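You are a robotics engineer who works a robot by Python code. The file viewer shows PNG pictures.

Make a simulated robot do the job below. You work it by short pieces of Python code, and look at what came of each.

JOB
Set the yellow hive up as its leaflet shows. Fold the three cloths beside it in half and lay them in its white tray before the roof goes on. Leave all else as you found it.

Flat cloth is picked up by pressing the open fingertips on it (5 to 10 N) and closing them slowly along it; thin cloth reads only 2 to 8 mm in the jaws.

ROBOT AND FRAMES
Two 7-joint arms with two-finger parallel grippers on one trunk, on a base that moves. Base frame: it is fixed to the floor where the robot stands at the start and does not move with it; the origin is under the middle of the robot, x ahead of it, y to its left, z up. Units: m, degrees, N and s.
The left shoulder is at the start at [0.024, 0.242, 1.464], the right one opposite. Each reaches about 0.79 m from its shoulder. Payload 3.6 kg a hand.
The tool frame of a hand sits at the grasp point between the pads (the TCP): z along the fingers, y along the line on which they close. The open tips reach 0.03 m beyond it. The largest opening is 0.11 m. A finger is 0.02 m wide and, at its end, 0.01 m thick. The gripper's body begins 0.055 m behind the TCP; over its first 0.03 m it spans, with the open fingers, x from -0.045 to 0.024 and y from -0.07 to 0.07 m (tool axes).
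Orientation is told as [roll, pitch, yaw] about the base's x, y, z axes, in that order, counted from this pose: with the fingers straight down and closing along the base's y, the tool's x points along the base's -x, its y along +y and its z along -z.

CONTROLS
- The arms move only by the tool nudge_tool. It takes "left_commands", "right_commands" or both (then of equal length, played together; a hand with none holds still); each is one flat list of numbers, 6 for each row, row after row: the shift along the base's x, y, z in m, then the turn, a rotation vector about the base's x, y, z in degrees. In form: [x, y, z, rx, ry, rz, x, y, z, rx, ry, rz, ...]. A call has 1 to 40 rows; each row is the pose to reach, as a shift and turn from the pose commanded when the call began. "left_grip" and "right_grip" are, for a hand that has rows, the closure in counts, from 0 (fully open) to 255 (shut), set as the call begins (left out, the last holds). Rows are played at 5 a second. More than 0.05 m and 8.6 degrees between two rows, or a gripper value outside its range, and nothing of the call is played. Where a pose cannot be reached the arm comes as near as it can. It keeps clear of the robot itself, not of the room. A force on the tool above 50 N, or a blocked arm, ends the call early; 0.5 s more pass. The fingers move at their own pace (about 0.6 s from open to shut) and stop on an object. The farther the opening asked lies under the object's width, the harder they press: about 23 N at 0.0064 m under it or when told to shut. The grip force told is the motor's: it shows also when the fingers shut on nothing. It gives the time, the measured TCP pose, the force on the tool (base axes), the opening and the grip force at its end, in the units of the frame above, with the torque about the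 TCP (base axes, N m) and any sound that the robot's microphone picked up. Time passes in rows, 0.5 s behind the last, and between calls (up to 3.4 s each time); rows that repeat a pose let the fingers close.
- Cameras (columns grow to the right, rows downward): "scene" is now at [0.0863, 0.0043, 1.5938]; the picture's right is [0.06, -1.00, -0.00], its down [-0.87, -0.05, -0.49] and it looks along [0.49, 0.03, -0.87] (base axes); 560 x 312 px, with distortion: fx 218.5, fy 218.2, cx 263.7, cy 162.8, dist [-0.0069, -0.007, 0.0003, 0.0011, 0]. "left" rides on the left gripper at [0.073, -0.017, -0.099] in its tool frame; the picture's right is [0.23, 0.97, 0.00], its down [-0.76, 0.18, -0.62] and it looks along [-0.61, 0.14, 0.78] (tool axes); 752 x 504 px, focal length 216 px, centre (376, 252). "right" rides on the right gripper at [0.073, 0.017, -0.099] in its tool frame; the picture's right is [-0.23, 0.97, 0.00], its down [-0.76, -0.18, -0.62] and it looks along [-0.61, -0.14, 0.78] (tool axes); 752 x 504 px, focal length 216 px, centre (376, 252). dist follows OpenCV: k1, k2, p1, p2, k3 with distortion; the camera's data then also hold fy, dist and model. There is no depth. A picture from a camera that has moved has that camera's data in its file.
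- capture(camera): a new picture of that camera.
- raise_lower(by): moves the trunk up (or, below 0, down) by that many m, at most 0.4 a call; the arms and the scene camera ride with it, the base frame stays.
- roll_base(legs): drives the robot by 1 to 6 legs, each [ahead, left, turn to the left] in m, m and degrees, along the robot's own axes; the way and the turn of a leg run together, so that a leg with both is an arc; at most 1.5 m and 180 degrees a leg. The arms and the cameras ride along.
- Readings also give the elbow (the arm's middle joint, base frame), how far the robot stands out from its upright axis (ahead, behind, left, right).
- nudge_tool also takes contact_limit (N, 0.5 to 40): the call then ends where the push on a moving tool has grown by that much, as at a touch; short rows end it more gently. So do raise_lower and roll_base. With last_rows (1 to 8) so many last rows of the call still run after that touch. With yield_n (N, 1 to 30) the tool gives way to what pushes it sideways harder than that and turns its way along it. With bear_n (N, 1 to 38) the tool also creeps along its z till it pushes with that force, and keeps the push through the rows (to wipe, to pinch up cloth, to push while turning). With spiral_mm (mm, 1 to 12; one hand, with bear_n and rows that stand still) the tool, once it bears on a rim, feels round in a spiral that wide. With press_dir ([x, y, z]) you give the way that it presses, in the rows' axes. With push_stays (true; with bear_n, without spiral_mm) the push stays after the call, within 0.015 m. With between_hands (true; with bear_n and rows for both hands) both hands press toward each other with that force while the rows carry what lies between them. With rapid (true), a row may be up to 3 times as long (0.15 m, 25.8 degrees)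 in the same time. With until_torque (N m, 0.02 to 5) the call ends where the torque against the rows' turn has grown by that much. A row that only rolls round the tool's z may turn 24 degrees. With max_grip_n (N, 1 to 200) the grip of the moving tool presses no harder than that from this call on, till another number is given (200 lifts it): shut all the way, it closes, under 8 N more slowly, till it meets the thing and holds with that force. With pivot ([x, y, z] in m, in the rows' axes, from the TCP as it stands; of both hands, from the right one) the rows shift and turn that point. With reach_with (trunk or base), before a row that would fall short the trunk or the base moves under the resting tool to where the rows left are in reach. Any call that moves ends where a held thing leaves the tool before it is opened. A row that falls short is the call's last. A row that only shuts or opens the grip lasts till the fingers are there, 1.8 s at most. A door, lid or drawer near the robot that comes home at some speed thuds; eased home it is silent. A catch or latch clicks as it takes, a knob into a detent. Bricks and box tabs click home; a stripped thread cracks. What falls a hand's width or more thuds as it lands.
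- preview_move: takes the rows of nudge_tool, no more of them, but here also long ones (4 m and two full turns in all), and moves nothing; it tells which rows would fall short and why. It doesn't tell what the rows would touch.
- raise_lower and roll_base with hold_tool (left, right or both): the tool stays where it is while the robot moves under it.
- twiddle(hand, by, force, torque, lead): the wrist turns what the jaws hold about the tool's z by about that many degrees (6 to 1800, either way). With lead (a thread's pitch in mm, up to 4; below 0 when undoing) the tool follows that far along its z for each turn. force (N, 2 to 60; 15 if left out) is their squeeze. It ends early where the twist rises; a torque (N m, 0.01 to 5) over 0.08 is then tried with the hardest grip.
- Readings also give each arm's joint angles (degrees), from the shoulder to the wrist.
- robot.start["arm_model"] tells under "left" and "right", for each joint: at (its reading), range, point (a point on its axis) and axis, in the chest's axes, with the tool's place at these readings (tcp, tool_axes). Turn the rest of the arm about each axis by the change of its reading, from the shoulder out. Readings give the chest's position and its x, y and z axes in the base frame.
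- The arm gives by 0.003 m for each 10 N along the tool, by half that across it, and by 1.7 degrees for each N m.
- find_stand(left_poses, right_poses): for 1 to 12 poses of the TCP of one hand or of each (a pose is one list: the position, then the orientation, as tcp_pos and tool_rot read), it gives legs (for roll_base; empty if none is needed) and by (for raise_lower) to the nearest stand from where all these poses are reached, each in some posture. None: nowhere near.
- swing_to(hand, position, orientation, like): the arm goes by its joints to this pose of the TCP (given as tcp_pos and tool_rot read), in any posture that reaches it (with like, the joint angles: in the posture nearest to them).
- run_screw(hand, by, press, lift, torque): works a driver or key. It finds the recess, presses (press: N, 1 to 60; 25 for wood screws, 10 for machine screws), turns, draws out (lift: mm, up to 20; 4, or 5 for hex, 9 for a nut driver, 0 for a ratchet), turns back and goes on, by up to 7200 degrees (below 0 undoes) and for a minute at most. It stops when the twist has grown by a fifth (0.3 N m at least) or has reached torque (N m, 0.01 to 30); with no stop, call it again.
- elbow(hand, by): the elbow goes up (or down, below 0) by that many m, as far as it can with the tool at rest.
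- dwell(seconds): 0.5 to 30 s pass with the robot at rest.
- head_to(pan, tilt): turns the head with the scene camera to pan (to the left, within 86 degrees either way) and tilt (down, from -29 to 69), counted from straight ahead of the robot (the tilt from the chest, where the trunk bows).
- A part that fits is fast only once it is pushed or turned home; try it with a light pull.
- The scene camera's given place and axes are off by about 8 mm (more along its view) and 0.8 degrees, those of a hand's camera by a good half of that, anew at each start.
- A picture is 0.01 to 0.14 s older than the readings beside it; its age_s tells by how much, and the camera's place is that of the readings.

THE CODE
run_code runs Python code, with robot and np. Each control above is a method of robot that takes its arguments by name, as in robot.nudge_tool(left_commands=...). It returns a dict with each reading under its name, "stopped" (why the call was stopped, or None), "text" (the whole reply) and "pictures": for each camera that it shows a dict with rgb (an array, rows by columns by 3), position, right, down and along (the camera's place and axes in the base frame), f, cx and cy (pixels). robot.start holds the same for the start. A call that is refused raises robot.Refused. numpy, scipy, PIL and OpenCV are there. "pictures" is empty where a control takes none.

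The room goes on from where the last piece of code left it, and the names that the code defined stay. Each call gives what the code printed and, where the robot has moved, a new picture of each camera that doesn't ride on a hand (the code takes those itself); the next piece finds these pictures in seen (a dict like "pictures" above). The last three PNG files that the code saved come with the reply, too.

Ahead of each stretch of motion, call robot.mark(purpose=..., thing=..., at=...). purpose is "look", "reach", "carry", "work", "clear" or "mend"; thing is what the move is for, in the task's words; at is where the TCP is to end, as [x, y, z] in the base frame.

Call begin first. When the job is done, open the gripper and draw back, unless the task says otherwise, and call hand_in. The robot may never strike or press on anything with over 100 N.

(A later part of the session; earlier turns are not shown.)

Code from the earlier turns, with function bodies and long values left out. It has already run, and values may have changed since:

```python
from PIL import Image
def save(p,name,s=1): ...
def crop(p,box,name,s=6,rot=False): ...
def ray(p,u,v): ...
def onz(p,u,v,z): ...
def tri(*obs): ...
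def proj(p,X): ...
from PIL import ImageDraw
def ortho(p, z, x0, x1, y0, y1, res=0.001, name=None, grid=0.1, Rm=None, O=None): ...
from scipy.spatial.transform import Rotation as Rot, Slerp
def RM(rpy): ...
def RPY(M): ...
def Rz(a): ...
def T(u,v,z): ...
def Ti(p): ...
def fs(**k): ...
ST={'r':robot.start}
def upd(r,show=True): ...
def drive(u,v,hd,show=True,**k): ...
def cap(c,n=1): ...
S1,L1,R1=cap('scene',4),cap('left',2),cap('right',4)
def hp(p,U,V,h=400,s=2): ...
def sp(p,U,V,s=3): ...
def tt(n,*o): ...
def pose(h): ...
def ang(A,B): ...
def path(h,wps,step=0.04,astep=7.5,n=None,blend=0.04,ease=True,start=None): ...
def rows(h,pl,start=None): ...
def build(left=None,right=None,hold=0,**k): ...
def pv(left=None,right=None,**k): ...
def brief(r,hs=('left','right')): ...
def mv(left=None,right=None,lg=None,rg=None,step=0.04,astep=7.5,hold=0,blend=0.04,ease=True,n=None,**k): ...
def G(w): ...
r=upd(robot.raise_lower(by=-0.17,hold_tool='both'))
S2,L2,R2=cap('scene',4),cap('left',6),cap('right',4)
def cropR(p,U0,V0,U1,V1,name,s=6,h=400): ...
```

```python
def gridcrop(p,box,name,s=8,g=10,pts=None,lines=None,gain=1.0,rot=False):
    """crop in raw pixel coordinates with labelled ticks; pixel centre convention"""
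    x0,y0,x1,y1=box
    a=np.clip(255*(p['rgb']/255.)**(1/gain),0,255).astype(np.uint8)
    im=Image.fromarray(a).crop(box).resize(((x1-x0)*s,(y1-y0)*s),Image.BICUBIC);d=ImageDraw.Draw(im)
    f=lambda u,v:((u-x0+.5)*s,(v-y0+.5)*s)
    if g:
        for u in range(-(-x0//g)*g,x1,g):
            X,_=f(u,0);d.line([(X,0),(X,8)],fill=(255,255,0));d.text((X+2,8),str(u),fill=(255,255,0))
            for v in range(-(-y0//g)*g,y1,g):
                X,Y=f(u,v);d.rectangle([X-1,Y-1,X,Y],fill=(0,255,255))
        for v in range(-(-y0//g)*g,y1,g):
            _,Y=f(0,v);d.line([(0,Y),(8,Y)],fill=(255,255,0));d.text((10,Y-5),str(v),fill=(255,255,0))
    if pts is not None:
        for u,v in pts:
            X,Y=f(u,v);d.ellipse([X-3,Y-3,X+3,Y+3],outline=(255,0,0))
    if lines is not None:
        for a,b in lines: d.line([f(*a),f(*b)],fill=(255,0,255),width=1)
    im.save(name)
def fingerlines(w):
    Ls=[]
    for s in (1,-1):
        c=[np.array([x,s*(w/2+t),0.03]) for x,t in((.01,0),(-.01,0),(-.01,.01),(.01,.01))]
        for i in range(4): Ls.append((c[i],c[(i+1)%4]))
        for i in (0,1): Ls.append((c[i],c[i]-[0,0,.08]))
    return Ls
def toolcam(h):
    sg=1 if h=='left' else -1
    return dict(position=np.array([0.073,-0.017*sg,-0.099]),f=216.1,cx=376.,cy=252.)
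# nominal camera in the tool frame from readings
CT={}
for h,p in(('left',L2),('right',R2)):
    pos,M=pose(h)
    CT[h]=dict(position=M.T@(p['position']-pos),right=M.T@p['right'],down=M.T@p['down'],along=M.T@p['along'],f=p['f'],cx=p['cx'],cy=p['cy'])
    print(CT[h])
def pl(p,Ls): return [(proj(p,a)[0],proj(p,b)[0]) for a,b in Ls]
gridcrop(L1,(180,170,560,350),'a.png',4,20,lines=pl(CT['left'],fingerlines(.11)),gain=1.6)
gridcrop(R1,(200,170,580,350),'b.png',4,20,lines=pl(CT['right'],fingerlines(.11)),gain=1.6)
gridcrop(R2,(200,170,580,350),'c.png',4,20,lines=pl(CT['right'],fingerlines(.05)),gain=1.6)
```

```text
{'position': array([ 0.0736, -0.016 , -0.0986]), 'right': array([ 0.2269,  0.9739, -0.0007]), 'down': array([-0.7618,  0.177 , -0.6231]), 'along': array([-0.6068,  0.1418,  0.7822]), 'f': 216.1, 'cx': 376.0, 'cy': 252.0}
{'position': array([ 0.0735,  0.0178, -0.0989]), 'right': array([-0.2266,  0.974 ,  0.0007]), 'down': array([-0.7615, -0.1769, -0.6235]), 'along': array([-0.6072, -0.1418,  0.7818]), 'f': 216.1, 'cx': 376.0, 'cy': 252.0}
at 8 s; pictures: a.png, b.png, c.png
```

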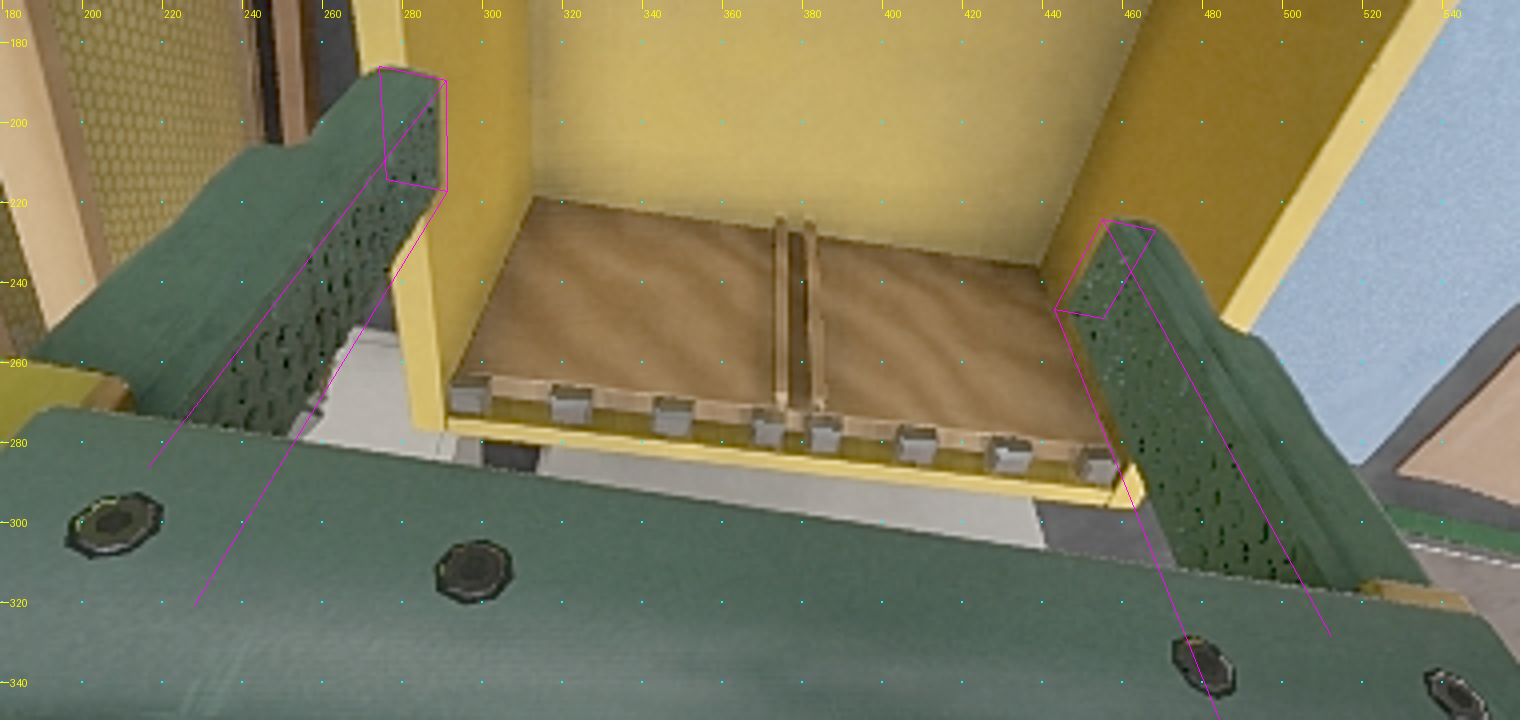

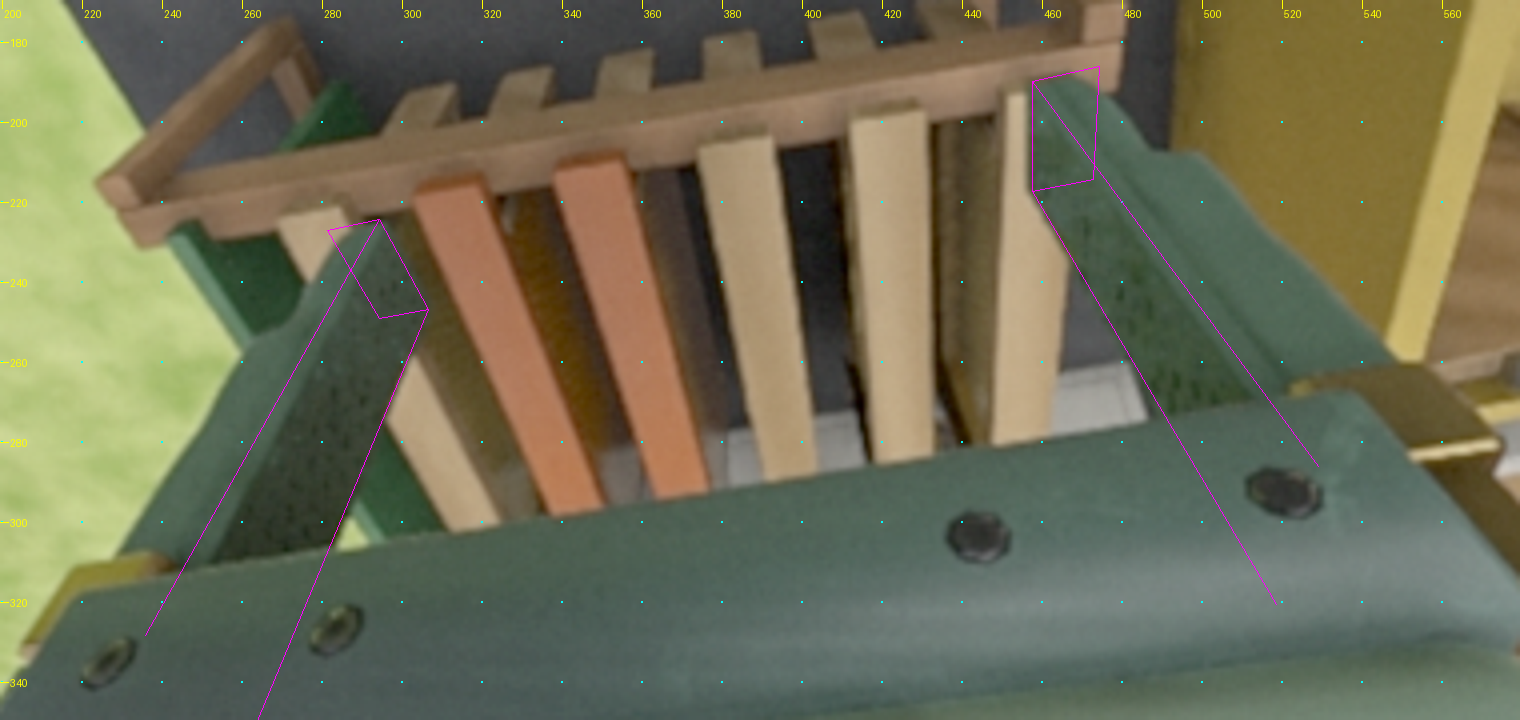

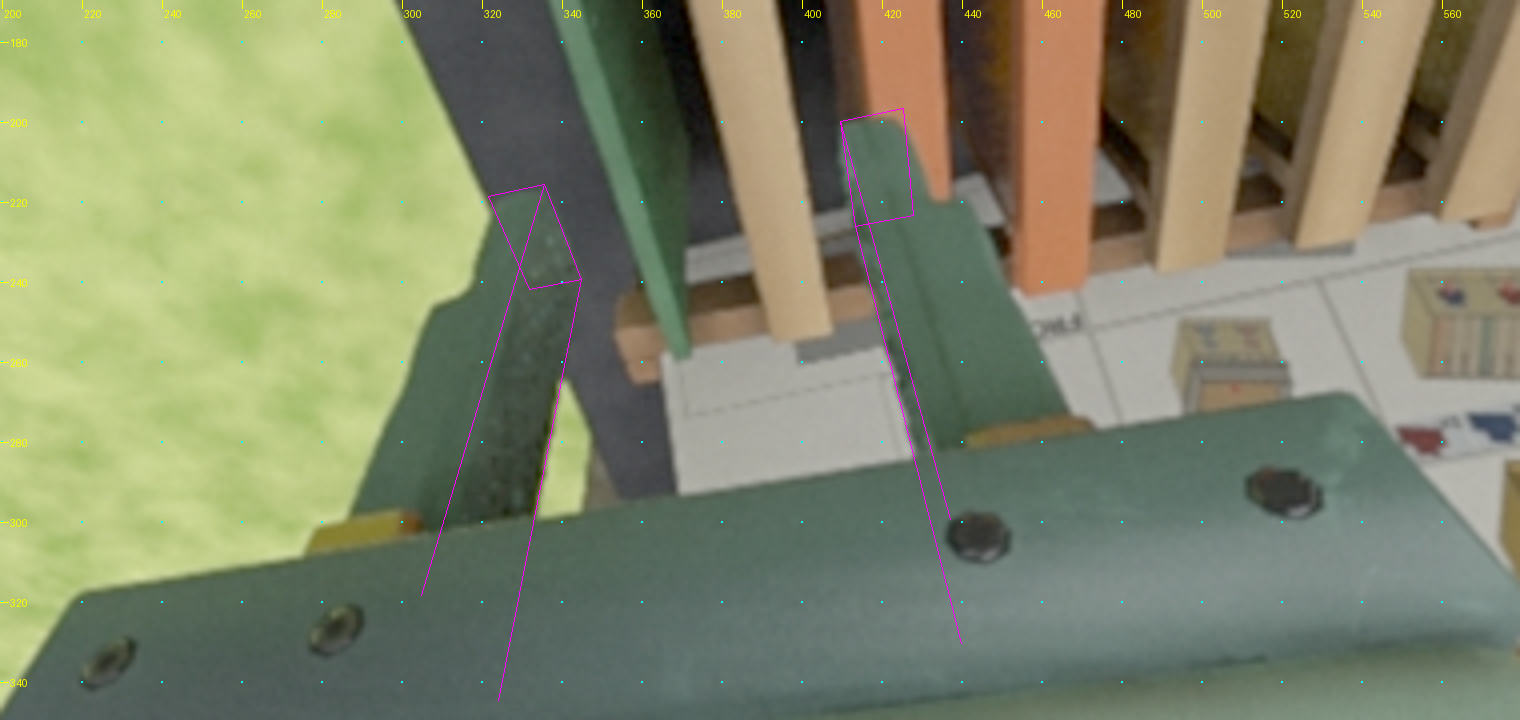

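```python
gridcrop(L1,(245,40,420,150),'a.png',9,10,gain=1.2)
gridcrop(L1,(400,70,575,170),'b.png',9,10,gain=1.2)
gridcrop(L1,(275,205,475,305),'c.png',8,10,gain=1.4)
```

```text
at 8 s; pictures: a.png, b.png, c.png
```

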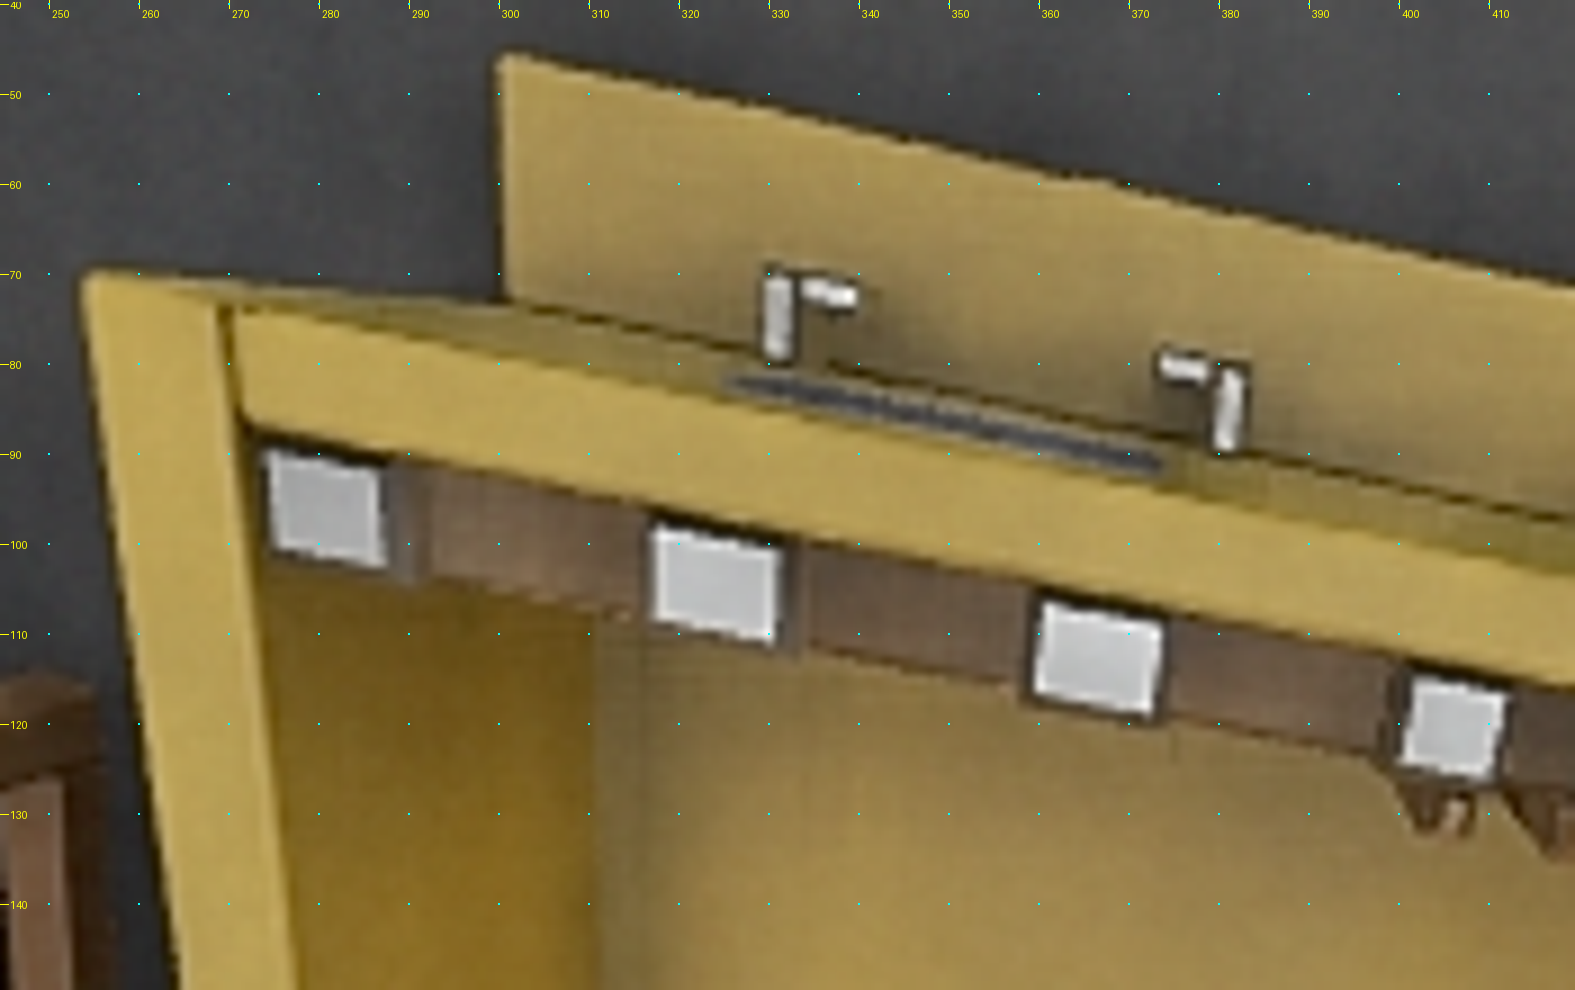

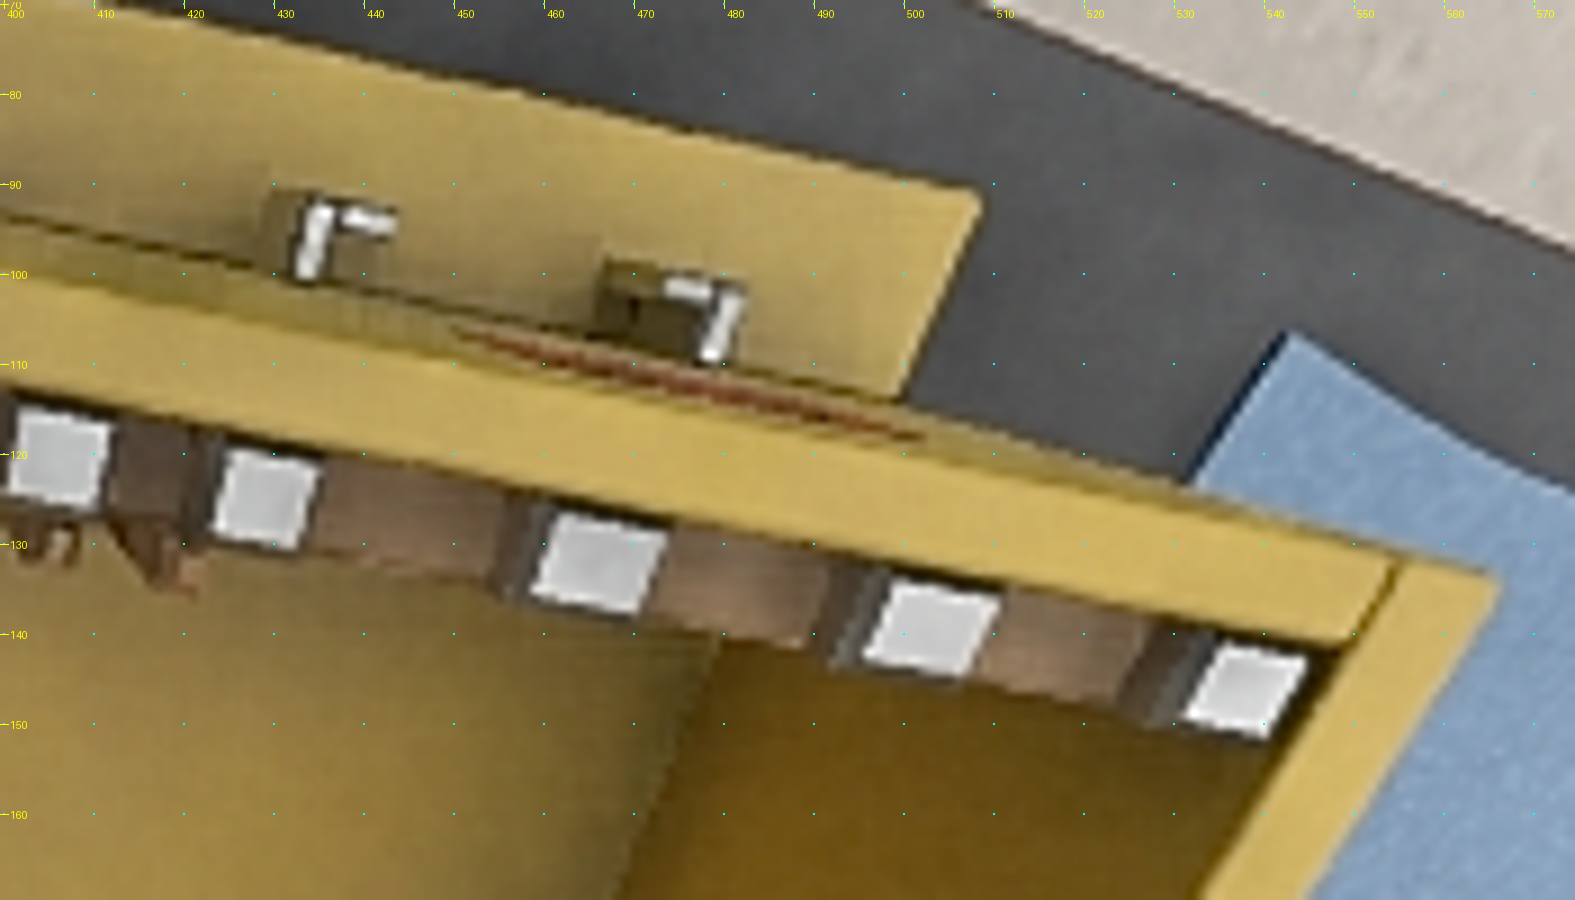

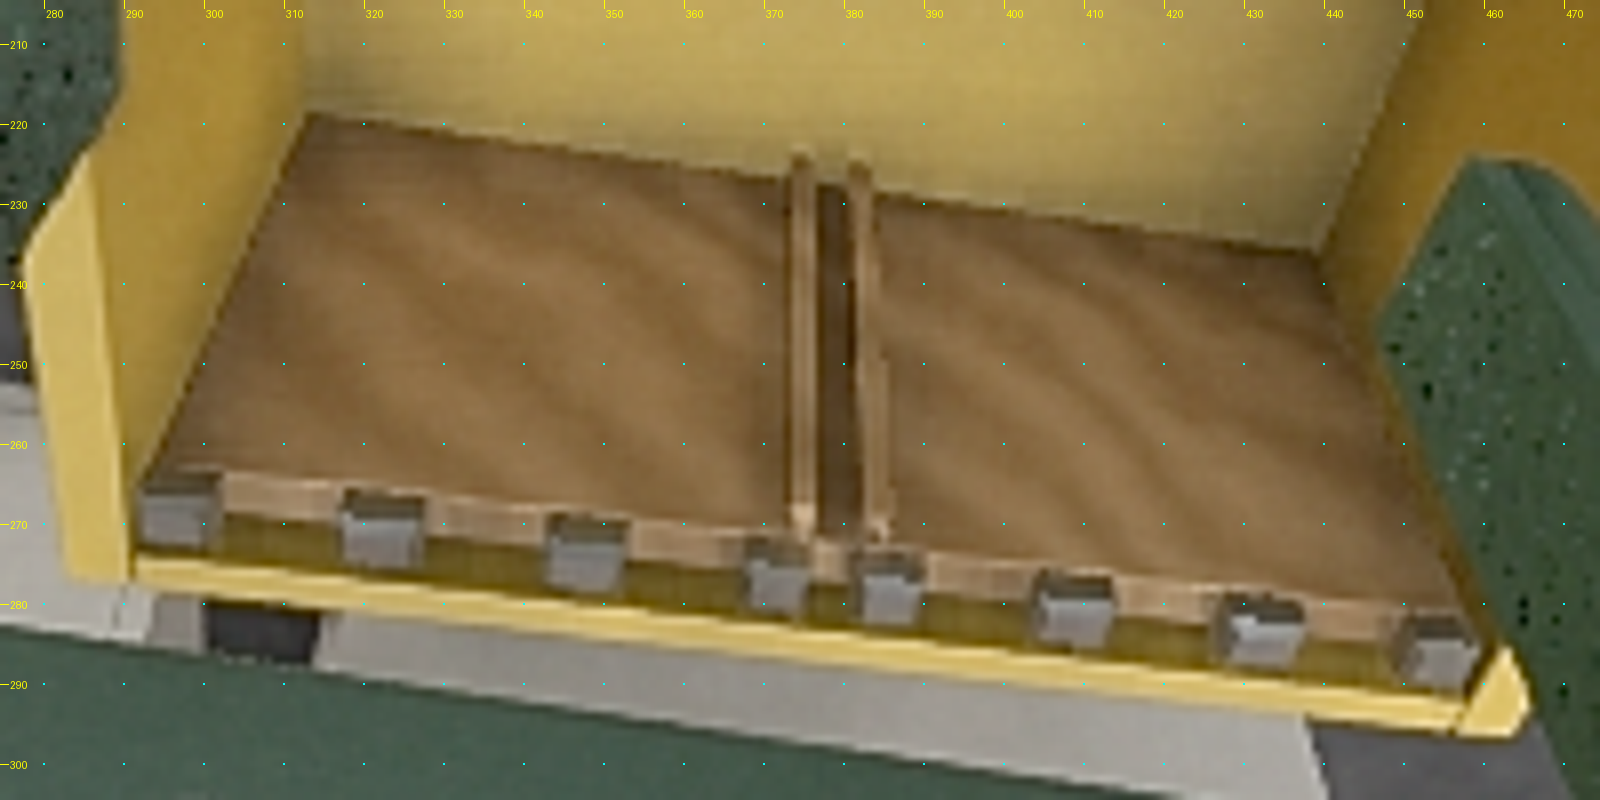

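```python
gridcrop(R2,(260,0,520,110),'a.png',6,10,gain=1.3)
gridcrop(R2,(340,200,600,280),'b.png',6,10,gain=1.3)
gridcrop(S2,(190,95,480,260),'c.png',6,10,gain=1.2)
```

```text
at 8 s; pictures: a.png, b.png, c.png
```

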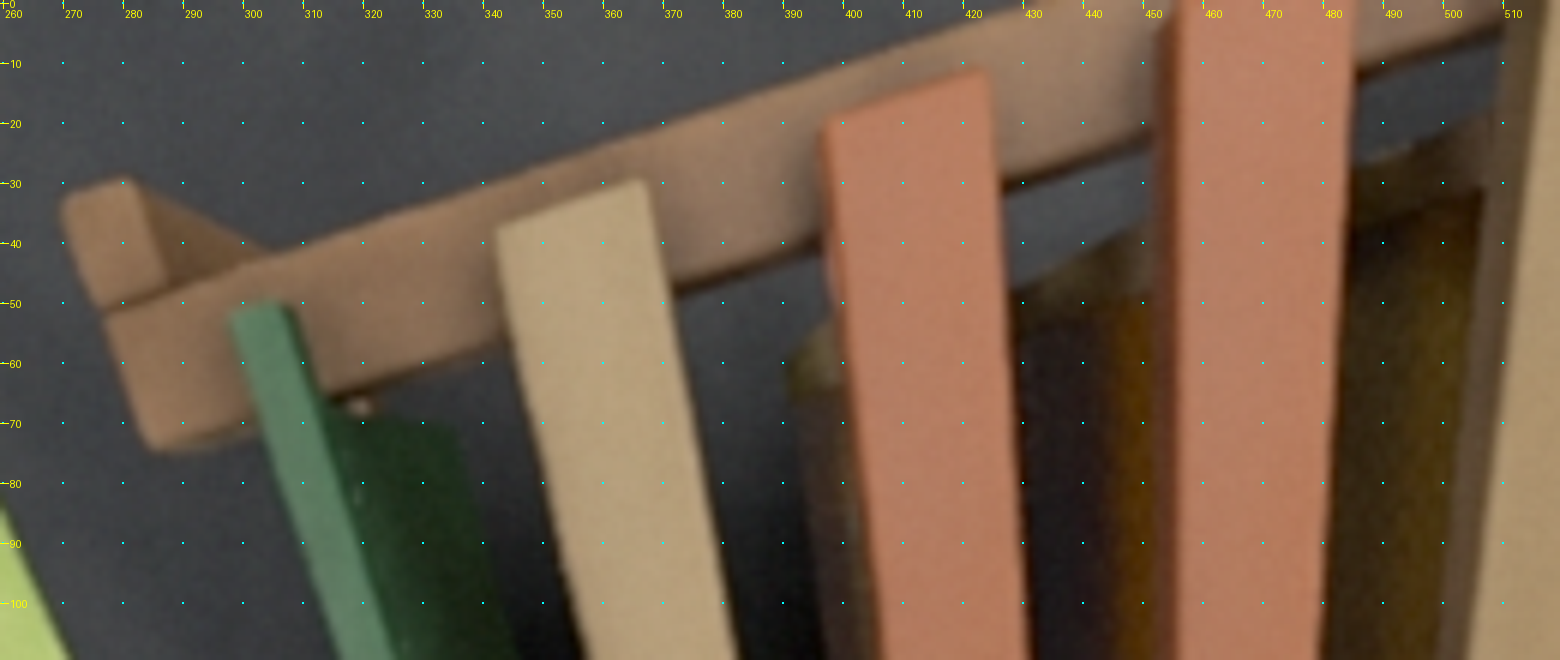

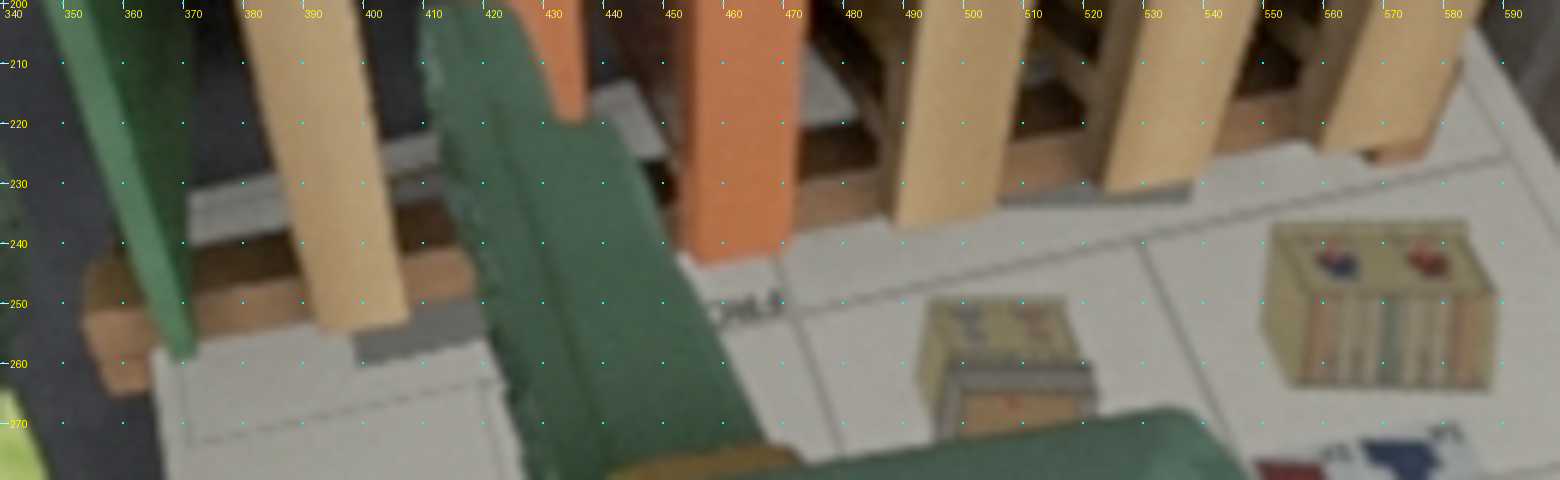

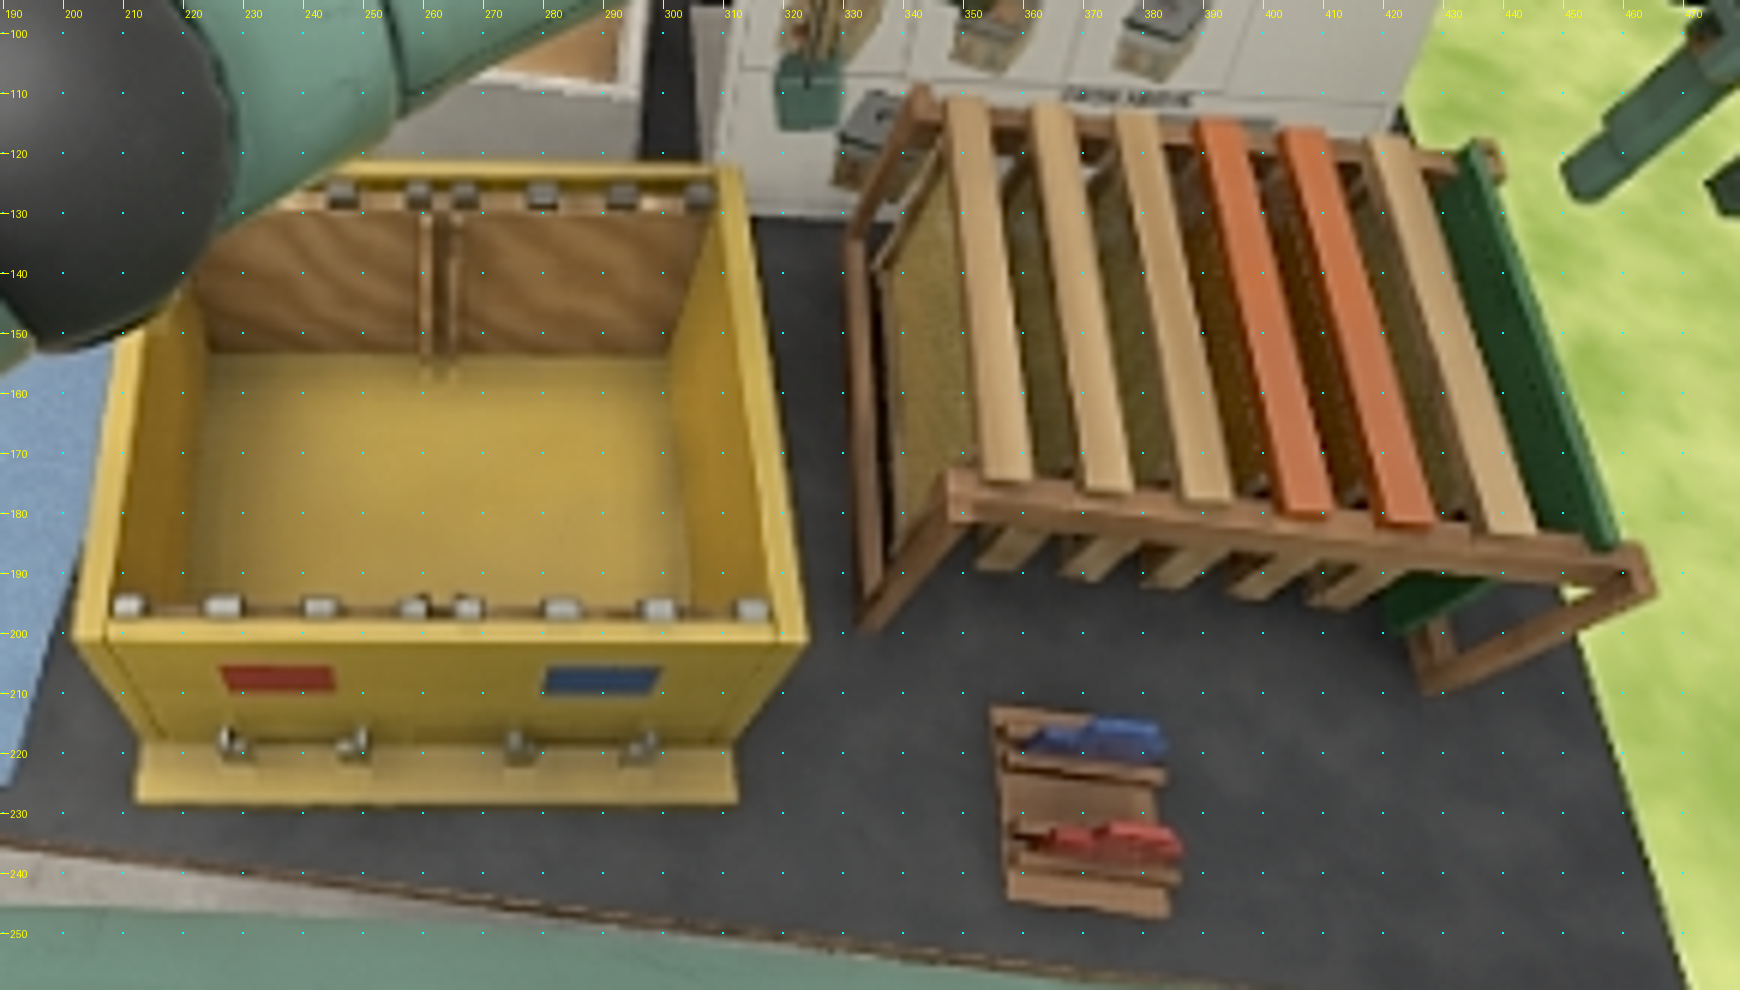

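```python
gridcrop(R1,(215,150,495,250),'a.png',6,10,gain=1.3)
gridcrop(R1,(480,0,752,290),'b.png',5,10,gain=1.3)
gridcrop(L2,(60,80,350,160),'c.png',6,10,gain=1.3)
```

```text
at 8 s; pictures: a.png, b.png, c.png
```

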